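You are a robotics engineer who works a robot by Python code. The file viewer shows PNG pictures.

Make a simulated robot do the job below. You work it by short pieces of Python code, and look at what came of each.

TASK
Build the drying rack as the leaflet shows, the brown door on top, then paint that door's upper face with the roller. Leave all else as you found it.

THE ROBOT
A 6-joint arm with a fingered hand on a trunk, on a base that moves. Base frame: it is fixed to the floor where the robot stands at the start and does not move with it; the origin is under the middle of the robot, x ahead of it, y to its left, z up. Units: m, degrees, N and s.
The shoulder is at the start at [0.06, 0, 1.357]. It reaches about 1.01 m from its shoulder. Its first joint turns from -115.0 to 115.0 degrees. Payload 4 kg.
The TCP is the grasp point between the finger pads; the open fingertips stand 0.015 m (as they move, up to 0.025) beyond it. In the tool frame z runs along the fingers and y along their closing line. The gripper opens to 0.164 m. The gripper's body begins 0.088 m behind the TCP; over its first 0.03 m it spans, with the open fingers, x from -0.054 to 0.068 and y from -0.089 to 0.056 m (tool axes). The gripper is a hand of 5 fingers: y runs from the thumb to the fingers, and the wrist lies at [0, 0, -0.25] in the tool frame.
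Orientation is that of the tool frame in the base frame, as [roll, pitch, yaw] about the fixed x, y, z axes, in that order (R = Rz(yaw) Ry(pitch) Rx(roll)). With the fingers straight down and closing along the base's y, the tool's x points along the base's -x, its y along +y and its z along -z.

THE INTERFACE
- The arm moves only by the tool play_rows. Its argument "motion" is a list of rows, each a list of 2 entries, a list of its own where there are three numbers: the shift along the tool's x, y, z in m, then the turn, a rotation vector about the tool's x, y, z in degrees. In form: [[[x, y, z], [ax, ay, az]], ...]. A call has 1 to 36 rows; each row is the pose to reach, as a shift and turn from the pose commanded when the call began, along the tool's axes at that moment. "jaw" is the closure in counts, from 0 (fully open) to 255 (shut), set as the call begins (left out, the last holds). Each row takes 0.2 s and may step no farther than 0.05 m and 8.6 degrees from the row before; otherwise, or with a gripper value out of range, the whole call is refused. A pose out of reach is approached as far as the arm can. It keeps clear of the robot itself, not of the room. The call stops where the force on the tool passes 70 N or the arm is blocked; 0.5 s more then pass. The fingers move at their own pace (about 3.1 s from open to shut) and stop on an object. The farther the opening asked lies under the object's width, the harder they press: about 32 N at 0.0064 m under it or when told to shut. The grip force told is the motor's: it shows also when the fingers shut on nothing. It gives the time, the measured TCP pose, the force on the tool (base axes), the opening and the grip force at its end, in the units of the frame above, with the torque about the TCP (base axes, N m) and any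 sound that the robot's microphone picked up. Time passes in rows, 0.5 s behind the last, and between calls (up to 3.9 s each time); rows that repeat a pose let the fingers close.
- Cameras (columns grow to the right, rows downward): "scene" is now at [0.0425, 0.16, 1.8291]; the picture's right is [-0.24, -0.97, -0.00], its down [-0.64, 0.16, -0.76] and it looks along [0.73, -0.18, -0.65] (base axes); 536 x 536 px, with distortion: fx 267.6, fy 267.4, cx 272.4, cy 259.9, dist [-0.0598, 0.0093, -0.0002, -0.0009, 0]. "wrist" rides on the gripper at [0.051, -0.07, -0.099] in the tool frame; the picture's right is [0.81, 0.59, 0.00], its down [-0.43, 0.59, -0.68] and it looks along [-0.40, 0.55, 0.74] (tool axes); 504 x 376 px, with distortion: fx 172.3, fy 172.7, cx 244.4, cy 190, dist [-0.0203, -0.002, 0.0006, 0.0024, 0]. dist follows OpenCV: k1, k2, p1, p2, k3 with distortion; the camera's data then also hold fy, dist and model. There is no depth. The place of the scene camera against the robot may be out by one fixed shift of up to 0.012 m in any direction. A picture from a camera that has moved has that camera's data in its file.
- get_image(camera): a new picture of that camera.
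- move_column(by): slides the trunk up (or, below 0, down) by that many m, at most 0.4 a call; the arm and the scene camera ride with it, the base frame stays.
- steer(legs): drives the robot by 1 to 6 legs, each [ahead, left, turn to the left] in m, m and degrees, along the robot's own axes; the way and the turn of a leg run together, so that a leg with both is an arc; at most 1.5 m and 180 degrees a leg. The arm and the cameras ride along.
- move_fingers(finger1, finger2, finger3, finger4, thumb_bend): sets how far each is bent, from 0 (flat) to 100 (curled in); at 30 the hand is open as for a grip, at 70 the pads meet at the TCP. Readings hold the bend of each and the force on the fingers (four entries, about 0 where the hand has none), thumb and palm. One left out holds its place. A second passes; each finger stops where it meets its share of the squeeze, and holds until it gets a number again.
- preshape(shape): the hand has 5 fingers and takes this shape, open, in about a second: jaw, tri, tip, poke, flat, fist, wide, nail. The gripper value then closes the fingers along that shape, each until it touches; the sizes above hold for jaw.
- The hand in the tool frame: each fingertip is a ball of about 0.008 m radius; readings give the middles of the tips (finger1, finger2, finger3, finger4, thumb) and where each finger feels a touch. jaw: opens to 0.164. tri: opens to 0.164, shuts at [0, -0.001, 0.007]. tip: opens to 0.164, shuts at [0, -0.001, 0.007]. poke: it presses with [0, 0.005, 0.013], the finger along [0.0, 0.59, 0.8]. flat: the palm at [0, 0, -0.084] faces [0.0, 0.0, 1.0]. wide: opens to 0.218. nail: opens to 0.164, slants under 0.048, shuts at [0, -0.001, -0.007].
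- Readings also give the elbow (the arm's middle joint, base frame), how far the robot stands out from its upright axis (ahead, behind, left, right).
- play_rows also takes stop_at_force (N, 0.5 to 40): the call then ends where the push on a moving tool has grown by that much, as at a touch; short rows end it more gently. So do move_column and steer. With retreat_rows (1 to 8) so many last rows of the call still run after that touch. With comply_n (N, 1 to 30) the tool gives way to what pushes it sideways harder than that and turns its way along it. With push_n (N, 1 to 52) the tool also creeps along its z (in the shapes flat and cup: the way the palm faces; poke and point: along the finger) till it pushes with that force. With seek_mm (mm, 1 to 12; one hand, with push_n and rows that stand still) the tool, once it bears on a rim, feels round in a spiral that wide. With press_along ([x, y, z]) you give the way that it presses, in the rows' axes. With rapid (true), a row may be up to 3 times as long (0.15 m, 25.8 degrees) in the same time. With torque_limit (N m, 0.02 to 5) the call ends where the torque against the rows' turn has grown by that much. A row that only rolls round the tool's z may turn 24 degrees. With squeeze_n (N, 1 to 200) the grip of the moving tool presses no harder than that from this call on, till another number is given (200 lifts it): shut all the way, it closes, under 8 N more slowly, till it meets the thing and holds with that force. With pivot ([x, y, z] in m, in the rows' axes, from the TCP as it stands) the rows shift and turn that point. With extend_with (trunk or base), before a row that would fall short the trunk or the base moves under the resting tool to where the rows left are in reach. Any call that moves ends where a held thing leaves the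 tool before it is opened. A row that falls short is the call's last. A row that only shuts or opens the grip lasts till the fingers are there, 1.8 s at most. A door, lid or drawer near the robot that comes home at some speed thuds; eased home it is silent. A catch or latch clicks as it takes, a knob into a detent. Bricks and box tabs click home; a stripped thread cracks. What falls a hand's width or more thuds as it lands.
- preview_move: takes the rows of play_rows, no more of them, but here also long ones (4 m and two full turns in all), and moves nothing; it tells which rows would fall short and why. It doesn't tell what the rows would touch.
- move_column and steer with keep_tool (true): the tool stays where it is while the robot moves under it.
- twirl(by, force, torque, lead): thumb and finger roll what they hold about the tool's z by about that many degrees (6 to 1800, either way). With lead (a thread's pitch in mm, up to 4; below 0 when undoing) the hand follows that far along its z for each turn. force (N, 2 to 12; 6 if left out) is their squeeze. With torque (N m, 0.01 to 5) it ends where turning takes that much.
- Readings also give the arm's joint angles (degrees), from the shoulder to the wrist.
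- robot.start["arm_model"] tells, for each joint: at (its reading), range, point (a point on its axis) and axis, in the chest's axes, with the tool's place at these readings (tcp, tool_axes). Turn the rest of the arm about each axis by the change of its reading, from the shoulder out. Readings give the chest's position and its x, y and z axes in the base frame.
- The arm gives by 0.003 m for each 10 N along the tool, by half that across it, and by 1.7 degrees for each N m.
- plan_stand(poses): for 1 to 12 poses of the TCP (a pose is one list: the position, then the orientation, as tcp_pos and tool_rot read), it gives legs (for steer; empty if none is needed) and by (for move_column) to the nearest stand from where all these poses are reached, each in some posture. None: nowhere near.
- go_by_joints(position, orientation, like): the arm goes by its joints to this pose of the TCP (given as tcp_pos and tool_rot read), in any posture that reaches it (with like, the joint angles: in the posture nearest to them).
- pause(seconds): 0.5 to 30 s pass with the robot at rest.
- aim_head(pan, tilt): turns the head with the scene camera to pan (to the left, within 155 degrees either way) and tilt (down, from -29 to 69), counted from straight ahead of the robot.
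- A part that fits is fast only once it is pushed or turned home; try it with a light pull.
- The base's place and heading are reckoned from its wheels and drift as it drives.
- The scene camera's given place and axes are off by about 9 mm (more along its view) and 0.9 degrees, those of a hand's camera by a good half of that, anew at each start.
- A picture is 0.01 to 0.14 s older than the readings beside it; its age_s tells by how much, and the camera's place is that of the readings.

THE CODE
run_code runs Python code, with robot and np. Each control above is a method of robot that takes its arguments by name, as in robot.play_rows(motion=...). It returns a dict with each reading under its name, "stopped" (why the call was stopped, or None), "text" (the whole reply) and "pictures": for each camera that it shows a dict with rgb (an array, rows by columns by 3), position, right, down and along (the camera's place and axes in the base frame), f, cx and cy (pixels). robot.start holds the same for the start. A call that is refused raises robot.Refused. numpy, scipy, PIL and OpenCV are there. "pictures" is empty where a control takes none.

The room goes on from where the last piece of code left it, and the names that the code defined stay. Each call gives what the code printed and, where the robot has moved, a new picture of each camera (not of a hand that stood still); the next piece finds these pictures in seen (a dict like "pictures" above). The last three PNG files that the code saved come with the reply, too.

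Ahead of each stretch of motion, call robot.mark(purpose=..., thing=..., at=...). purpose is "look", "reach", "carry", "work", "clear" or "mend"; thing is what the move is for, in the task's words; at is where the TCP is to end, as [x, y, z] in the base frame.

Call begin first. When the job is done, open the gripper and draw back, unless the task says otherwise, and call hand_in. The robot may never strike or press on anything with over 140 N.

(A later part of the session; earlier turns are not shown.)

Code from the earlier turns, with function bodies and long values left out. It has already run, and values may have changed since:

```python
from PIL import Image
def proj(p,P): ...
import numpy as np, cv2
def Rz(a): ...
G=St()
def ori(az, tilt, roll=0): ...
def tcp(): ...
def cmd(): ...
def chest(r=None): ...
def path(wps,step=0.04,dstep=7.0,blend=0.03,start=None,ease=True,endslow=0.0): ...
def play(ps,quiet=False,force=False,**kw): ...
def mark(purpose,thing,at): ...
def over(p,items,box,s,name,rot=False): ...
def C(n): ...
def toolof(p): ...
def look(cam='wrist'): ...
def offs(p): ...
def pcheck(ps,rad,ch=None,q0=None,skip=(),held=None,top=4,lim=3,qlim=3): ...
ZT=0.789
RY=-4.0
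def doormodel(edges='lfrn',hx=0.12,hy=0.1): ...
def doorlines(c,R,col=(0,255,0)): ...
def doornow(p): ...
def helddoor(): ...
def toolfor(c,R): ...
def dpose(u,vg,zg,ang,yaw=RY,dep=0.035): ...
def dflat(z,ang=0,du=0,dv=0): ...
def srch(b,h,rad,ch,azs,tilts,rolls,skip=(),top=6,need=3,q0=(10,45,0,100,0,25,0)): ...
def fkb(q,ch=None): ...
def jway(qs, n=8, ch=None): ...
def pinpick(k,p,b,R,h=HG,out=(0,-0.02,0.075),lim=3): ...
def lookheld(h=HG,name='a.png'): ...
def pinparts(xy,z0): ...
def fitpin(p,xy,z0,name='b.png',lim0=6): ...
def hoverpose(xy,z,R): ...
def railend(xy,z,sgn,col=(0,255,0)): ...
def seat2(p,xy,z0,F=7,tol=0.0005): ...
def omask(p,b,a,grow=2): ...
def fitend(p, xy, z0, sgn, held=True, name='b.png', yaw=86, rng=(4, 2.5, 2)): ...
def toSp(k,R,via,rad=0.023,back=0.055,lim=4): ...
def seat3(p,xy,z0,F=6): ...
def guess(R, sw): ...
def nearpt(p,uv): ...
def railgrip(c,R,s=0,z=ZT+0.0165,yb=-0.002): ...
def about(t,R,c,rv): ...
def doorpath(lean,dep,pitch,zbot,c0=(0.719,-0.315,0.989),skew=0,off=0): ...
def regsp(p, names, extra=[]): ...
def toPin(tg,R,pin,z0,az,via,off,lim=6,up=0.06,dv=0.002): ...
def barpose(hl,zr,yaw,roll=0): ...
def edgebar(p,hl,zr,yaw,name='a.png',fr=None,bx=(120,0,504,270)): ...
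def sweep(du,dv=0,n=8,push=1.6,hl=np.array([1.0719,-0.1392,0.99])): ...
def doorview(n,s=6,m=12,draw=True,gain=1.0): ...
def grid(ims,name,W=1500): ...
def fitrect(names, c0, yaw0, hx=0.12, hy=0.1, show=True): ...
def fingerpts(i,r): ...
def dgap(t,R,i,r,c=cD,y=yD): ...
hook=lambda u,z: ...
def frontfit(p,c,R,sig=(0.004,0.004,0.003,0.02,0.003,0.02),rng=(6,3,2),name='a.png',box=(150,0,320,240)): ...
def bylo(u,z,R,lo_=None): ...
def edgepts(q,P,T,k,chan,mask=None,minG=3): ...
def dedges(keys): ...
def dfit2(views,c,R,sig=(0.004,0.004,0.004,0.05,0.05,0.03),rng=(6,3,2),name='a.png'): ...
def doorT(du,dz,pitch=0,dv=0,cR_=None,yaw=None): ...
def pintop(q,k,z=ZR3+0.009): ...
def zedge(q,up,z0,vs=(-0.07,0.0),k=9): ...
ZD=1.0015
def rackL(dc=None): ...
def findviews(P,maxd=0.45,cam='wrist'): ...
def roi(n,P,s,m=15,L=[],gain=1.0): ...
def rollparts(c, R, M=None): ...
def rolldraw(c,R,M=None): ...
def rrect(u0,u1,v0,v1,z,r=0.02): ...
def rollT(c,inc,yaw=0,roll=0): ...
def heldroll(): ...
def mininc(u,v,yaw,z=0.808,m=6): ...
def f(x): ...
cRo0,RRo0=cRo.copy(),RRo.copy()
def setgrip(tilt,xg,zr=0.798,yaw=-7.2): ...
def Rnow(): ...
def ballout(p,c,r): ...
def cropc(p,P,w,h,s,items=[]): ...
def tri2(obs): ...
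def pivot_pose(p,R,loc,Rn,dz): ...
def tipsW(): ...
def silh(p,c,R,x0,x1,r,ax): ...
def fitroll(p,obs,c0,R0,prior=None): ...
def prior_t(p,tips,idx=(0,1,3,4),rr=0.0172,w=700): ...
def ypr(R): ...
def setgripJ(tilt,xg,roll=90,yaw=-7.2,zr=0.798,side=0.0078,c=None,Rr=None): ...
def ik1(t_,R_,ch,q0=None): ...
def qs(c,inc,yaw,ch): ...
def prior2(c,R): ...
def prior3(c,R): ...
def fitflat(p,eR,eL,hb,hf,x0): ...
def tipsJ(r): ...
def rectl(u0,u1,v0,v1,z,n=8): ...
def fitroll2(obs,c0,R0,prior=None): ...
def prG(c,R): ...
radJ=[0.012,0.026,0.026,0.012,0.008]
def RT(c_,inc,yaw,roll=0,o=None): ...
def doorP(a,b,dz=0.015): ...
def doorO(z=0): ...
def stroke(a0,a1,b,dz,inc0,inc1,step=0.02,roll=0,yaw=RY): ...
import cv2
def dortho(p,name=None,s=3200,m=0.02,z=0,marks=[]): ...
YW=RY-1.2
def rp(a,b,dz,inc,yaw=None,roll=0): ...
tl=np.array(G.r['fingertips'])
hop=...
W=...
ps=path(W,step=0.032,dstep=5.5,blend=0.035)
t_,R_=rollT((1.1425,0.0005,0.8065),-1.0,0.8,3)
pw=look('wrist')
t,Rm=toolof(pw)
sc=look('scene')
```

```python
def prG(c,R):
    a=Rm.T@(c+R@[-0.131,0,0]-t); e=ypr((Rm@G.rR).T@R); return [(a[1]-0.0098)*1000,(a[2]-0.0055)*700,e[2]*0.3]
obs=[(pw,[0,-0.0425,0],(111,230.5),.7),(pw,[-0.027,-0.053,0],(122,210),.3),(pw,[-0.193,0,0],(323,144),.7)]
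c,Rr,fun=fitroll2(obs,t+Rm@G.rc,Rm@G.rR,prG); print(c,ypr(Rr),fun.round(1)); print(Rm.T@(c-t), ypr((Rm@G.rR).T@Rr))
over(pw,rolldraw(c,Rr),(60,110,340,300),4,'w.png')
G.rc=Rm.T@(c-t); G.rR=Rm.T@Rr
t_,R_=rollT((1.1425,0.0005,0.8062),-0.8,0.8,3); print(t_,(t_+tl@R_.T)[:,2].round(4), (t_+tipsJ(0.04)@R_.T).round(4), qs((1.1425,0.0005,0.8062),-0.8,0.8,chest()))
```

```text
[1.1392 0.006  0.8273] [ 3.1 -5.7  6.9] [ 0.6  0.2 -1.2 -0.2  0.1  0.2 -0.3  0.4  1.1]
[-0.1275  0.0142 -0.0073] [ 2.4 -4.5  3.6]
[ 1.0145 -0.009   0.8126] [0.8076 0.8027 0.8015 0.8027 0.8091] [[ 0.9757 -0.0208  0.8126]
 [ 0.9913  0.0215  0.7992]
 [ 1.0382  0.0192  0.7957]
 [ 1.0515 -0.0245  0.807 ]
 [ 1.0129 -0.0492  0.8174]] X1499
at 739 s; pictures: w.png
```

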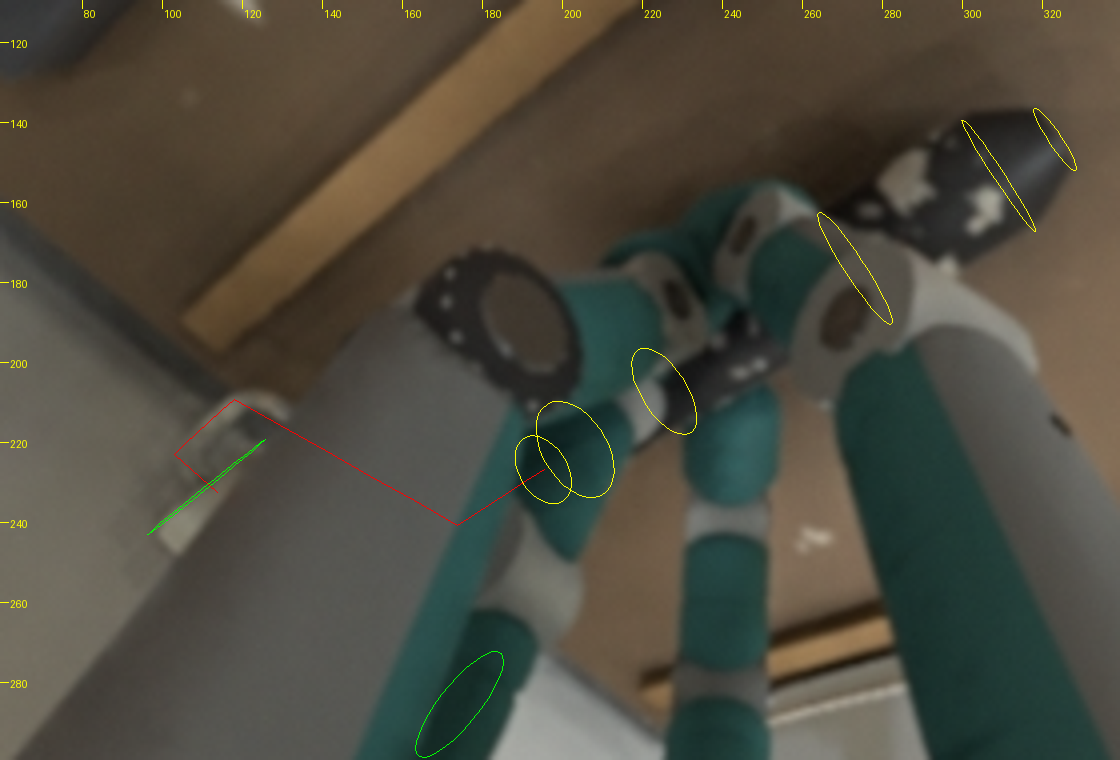

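```python
off=np.array([0.0005,-0.0005,0.002])
a=RT((1.136,0.003,0.818),-3,1.5,6); b=RT((1.133,0.002,0.8075),-1.5,1.0,6)
print((b[0]-off+tl@b[1].T)[:,2].round(4),(b[0]-off+tipsJ(0.04)@b[1].T)[:,2].round(4))
ps=path([a,b],step=0.004,dstep=2,blend=0.002)
Q=pcheck(ps,radJ,held=heldroll(),lim=3,skip=('table','table2'))
mark('carry','roller',b[0])
r=play(ps,stop_at_force=2.5)
pw=look('wrist'); t,Rm=toolof(pw); print('sleeve',t+Rm@G.rc,(tcp()+tl@Rm.T)[:,2].round(4))
```

```text
[0.8064 0.803  0.8021 0.8017 0.8081] [0.8109 0.7999 0.7968 0.8059 0.8146]
n 6 maxerr 0.0 qmin [ -3.  82.   0.  34. -15.  55. -78.] qmax [ -3.  89.   0.  44. -14.  64. -77.] end [ -3.  89.   0.  34. -14.  64. -78.] dq 3
  clear [(5.9, 'stripR', 'held', 5), (26.5, 'wall', 'held', 0), (37.3, 'railN2', 'cam', 0), (38.9, 'railN3', 'cam', 0)]
t 741.2 tcp [ 1.0033 -0.0078  0.8106] d [-2.1  1.  -3.3] F [-0.8 -0.7  0.2] T [-0.02 -0.12  0.04] w 0.0097 gf 32.0 ff [0.0, 28.0, 30.2, 0.0, 0.0, 0.0] stop None
    touch: [-, [0.0126, 0.0175, 0.0053], [-0.0124, 0.0199, 0.0038], -, -]
    joints allow a turn about the tool's z of: [250.0, -90.0]
    stops so far: 1
sleeve [1.1309 0.0032 0.8066] [0.8051 0.8017 0.8007 0.8003 0.8067]
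at 741 s; pictures: scene, wrist
```

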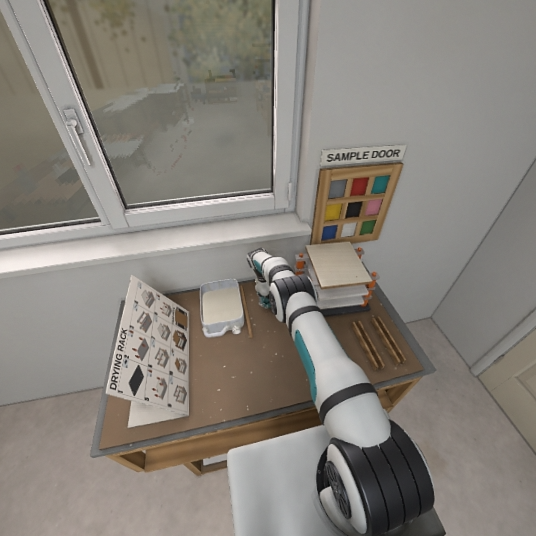

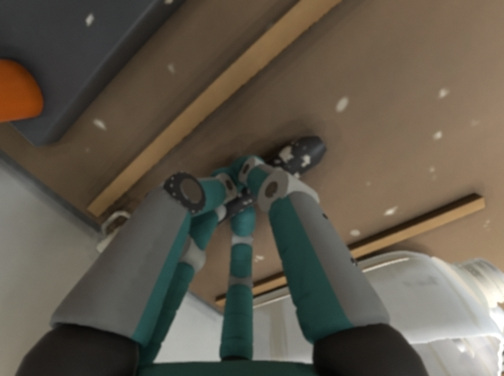

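```python
p,R=cmd()
end=np.array([0.80,0.06,1.08])
mark('clear','roller',end)
ps=[(p+[0,0,dz],R) for dz in (0,0,0,0.0005,0.001,0.0015,0.002,0.004,0.010,0.02,0.035)]
ps2=path([(p+[-0.01,0.003,0.09],R),(np.array([0.92,0.03,1.0]),ori(0,8,90)),(end,ori(0,15,90))],step=0.035,dstep=6,blend=0.04,start=ps[-1])
Q=pcheck(ps[-2:]+ps2,[0.042]*5,lim=5)
r=play(ps+ps2,jaw=148)
pw=look('wrist'); sc=look('scene')
over(sc,rolldraw(cRo0,RRo0),(190,230,390,350),5,'s.png')
Image.fromarray(pw['rgb']).resize((1008,752),Image.BICUBIC).save('w.png')
```

```text
n 14 maxerr 0.0 qmin [ -7.  16.   0.  38. -14.  27. -86.] qmax [ -2.  85.   0. 123.  -1.  63. -77.] end [ -7.  16.   0. 123.  -4.  27. -79.] dq 11
  clear [(20.4, 'table', 'tip2', 0), (29.4, 'table2', 'tip2', 0), (33.0, 'stripR', 'tip4', 0), (36.5, 'railN3', 'cam', 2)]
t 747.8 tcp [0.7973 0.0585 1.0801] d [-2.7 -1.5  0.1] F [ 0.1  0.5 -0.7] T [-0.02 -0.01  0.  ] w 0.0696 gf 0.1 ff [0.0, 0.1, 0.0, 0.0, 0.1, 0.1] stop None
    joints allow a turn about the tool's z of: [250.0, -90.0]
    stops so far: 1
at 748 s; pictures: scene, wrist, s.png, w.png
```

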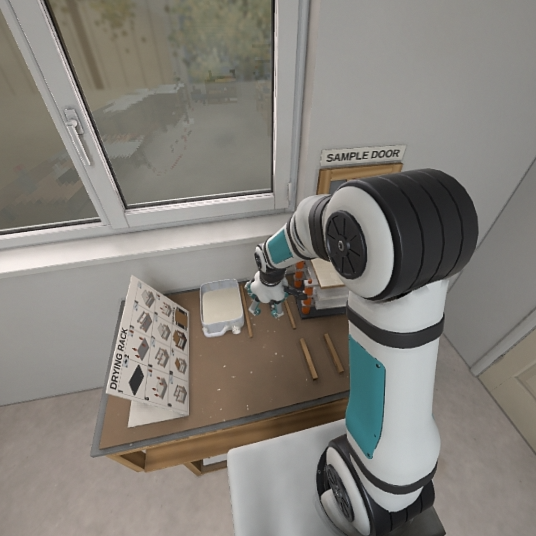

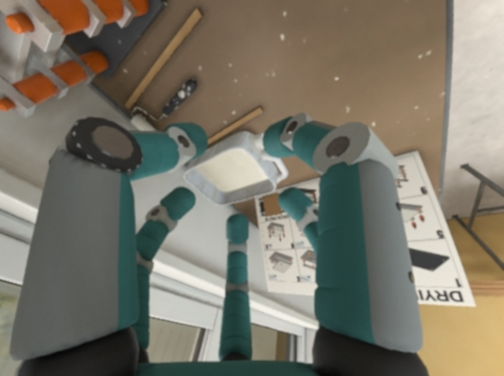

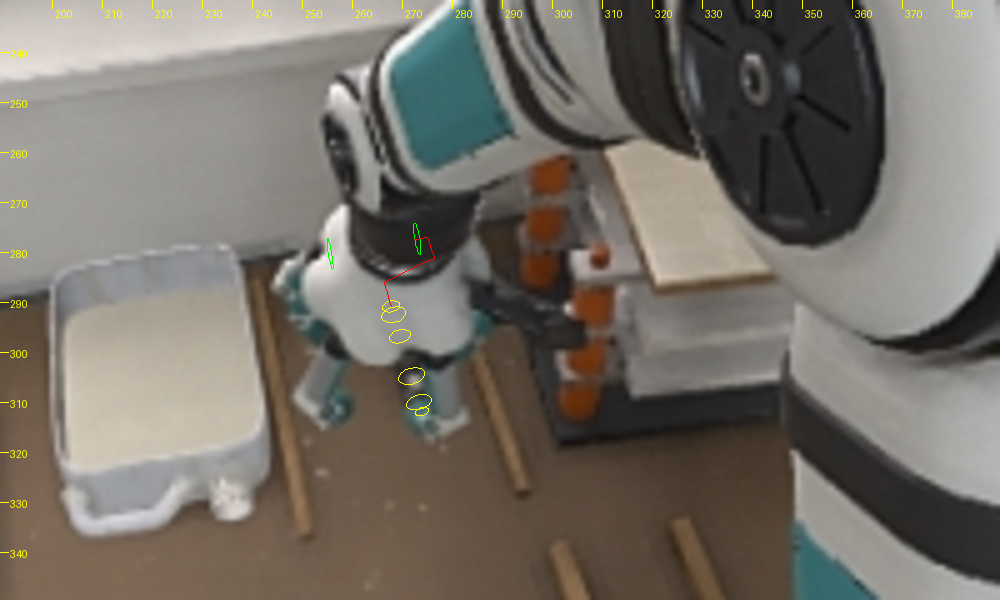

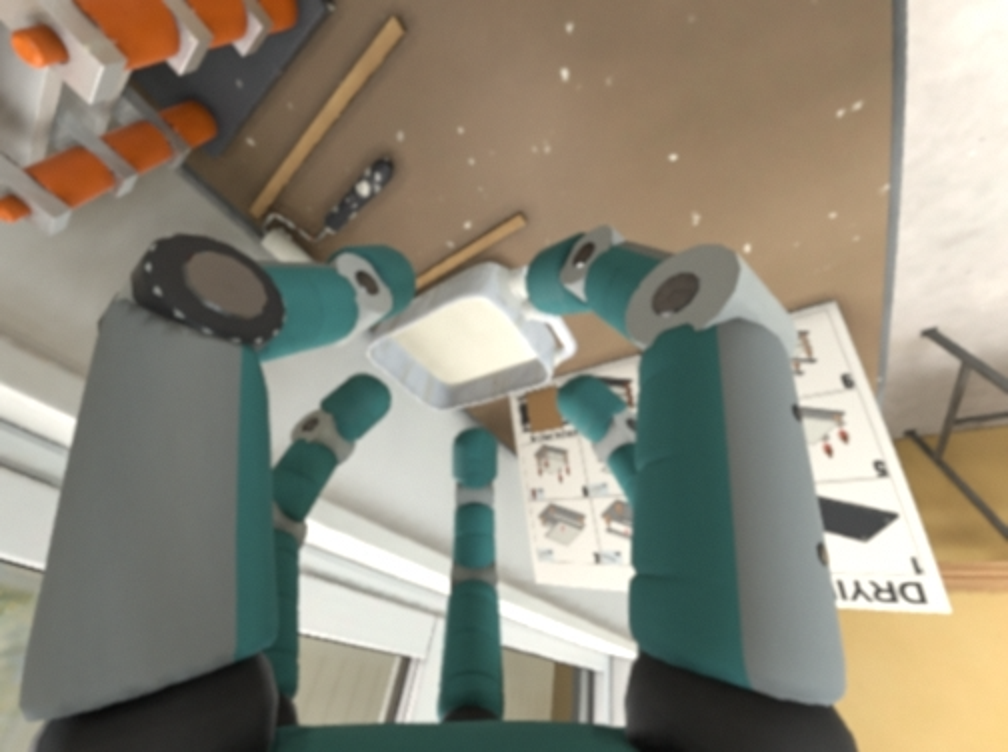

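```python
over(pw,rolldraw(cRo0,RRo0),(110,60,230,160),8,'w.png')
def bortho(p,z=ZT,s=2200,u=(1.17,0.75),v=(0.16,-0.16)):
    A=np.arange(u[0],u[1],-1/s); B=np.arange(v[0],v[1],-1/s); aa,bb=np.meshgrid(A,B,indexing='ij')
    uv=proj(p,np.stack([aa,bb,np.full_like(aa,z)],-1).reshape(-1,3)).astype(np.float32).reshape(len(A),len(B),2)
    return cv2.remap(p['rgb'],uv[...,0],uv[...,1],cv2.INTER_CUBIC)
pics=[]
for k in range(236,G.n+1):
    try: p_=C('W%d'%k); pics.append((k,p_['position'].round(2)))
    except Exception: pass
print(pics)
ref=[k for k,pos in pics if abs(pos[2]-0.93)<0.015][:1]
Image.fromarray(np.concatenate([bortho(C('W%d'%ref[0])),bortho(pw)],1)).save('b.png')
```

```text
[(236, array([0.92, 0.01, 0.9 ])), (237, array([0.92, 0.01, 0.9 ])), (238, array([0.92, 0.01, 0.9 ])), (239, array([0.92, 0.01, 0.9 ])), (240, array([0.9 , 0.01, 0.89])), (241, array([0.9 , 0.01, 0.89])), (242, array([ 0.88, -0.  ,  0.88])), (243, array([ 0.95, -0.06,  0.92])), (244, array([ 0.95, -0.07,  0.89])), (245, array([ 0.95, -0.06,  0.89])), (246, array([ 0.95, -0.06,  0.92])), (248, array([0.96, 0.24, 1.1 ])), (250, array([0.97, 0.24, 1.02])), (252, array([0.97, 0.25, 1.02])), (253, array([0.97, 0.25, 1.06])), (255, array([ 0.74, -0.23,  1.16])), (257, array([ 0.74, -0.23,  1.15])), (259, array([ 0.95, -0.25,  1.14])), (261, array([ 0.71, -0.29,  1.15])), (263, array([ 0.93, -0.37,  1.13])), (265, array([ 0.7 , -0.35,  1.15])), (267, array([ 0.94, -0.31,  1.14])), (269, array([ 0.96, -0.06,  0.92])), (271, array([ 0.96, -0.05,  0.92])), (272, array([ 0.72, -0.01,  1.15]))]
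at 748 s; pictures: w.png, b.png
```

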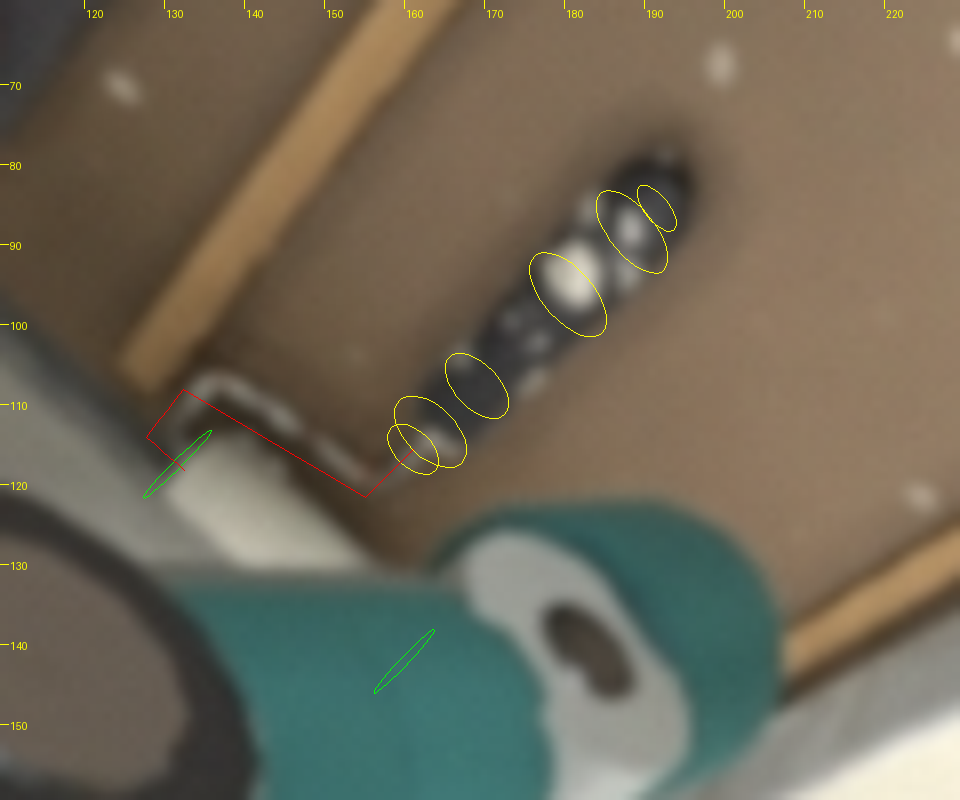

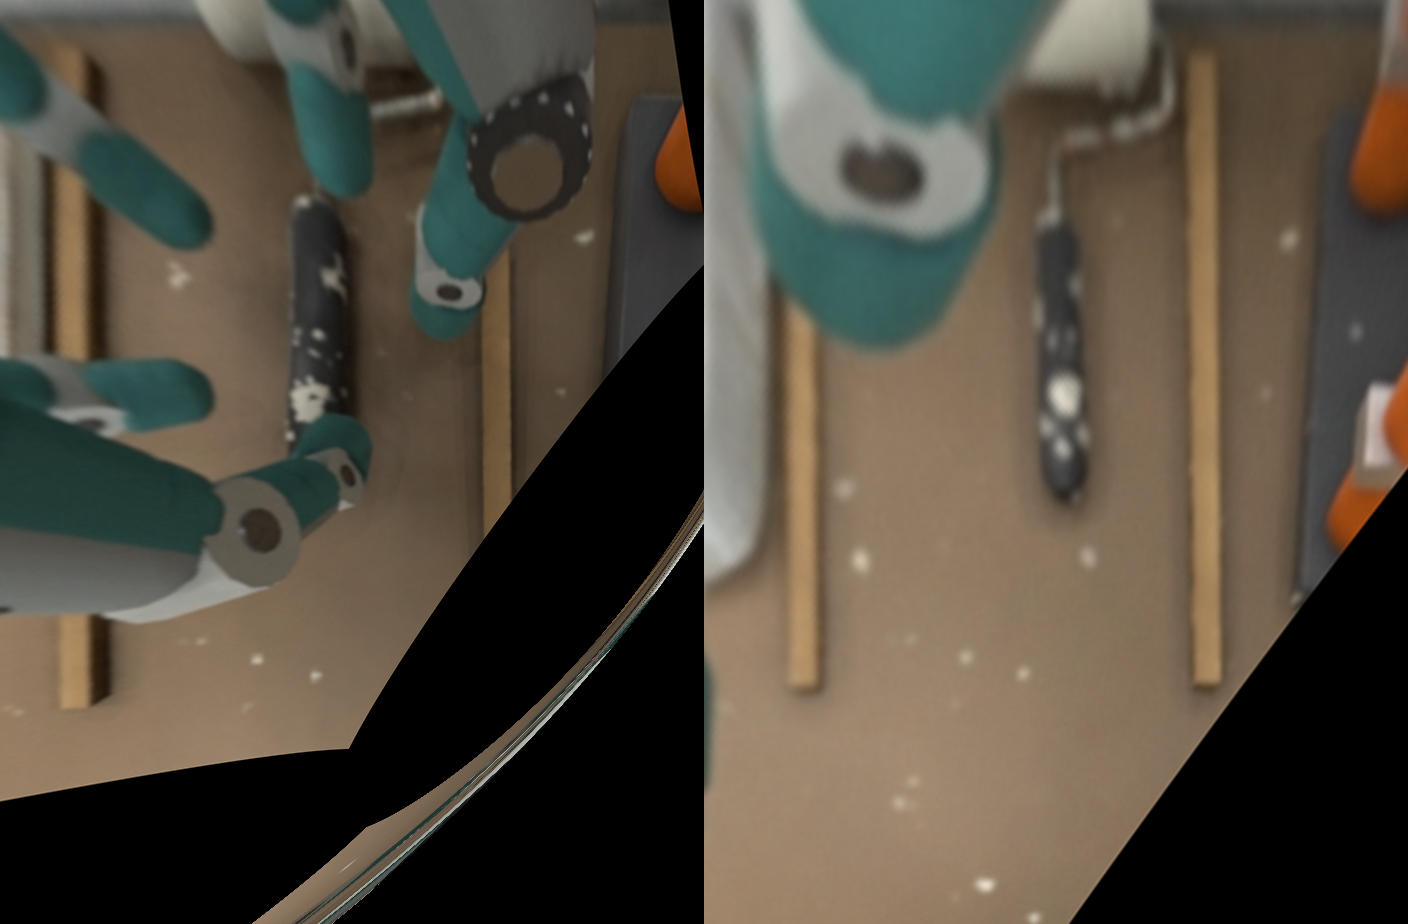

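Request:
hand_in()

```text
Handed in.
```

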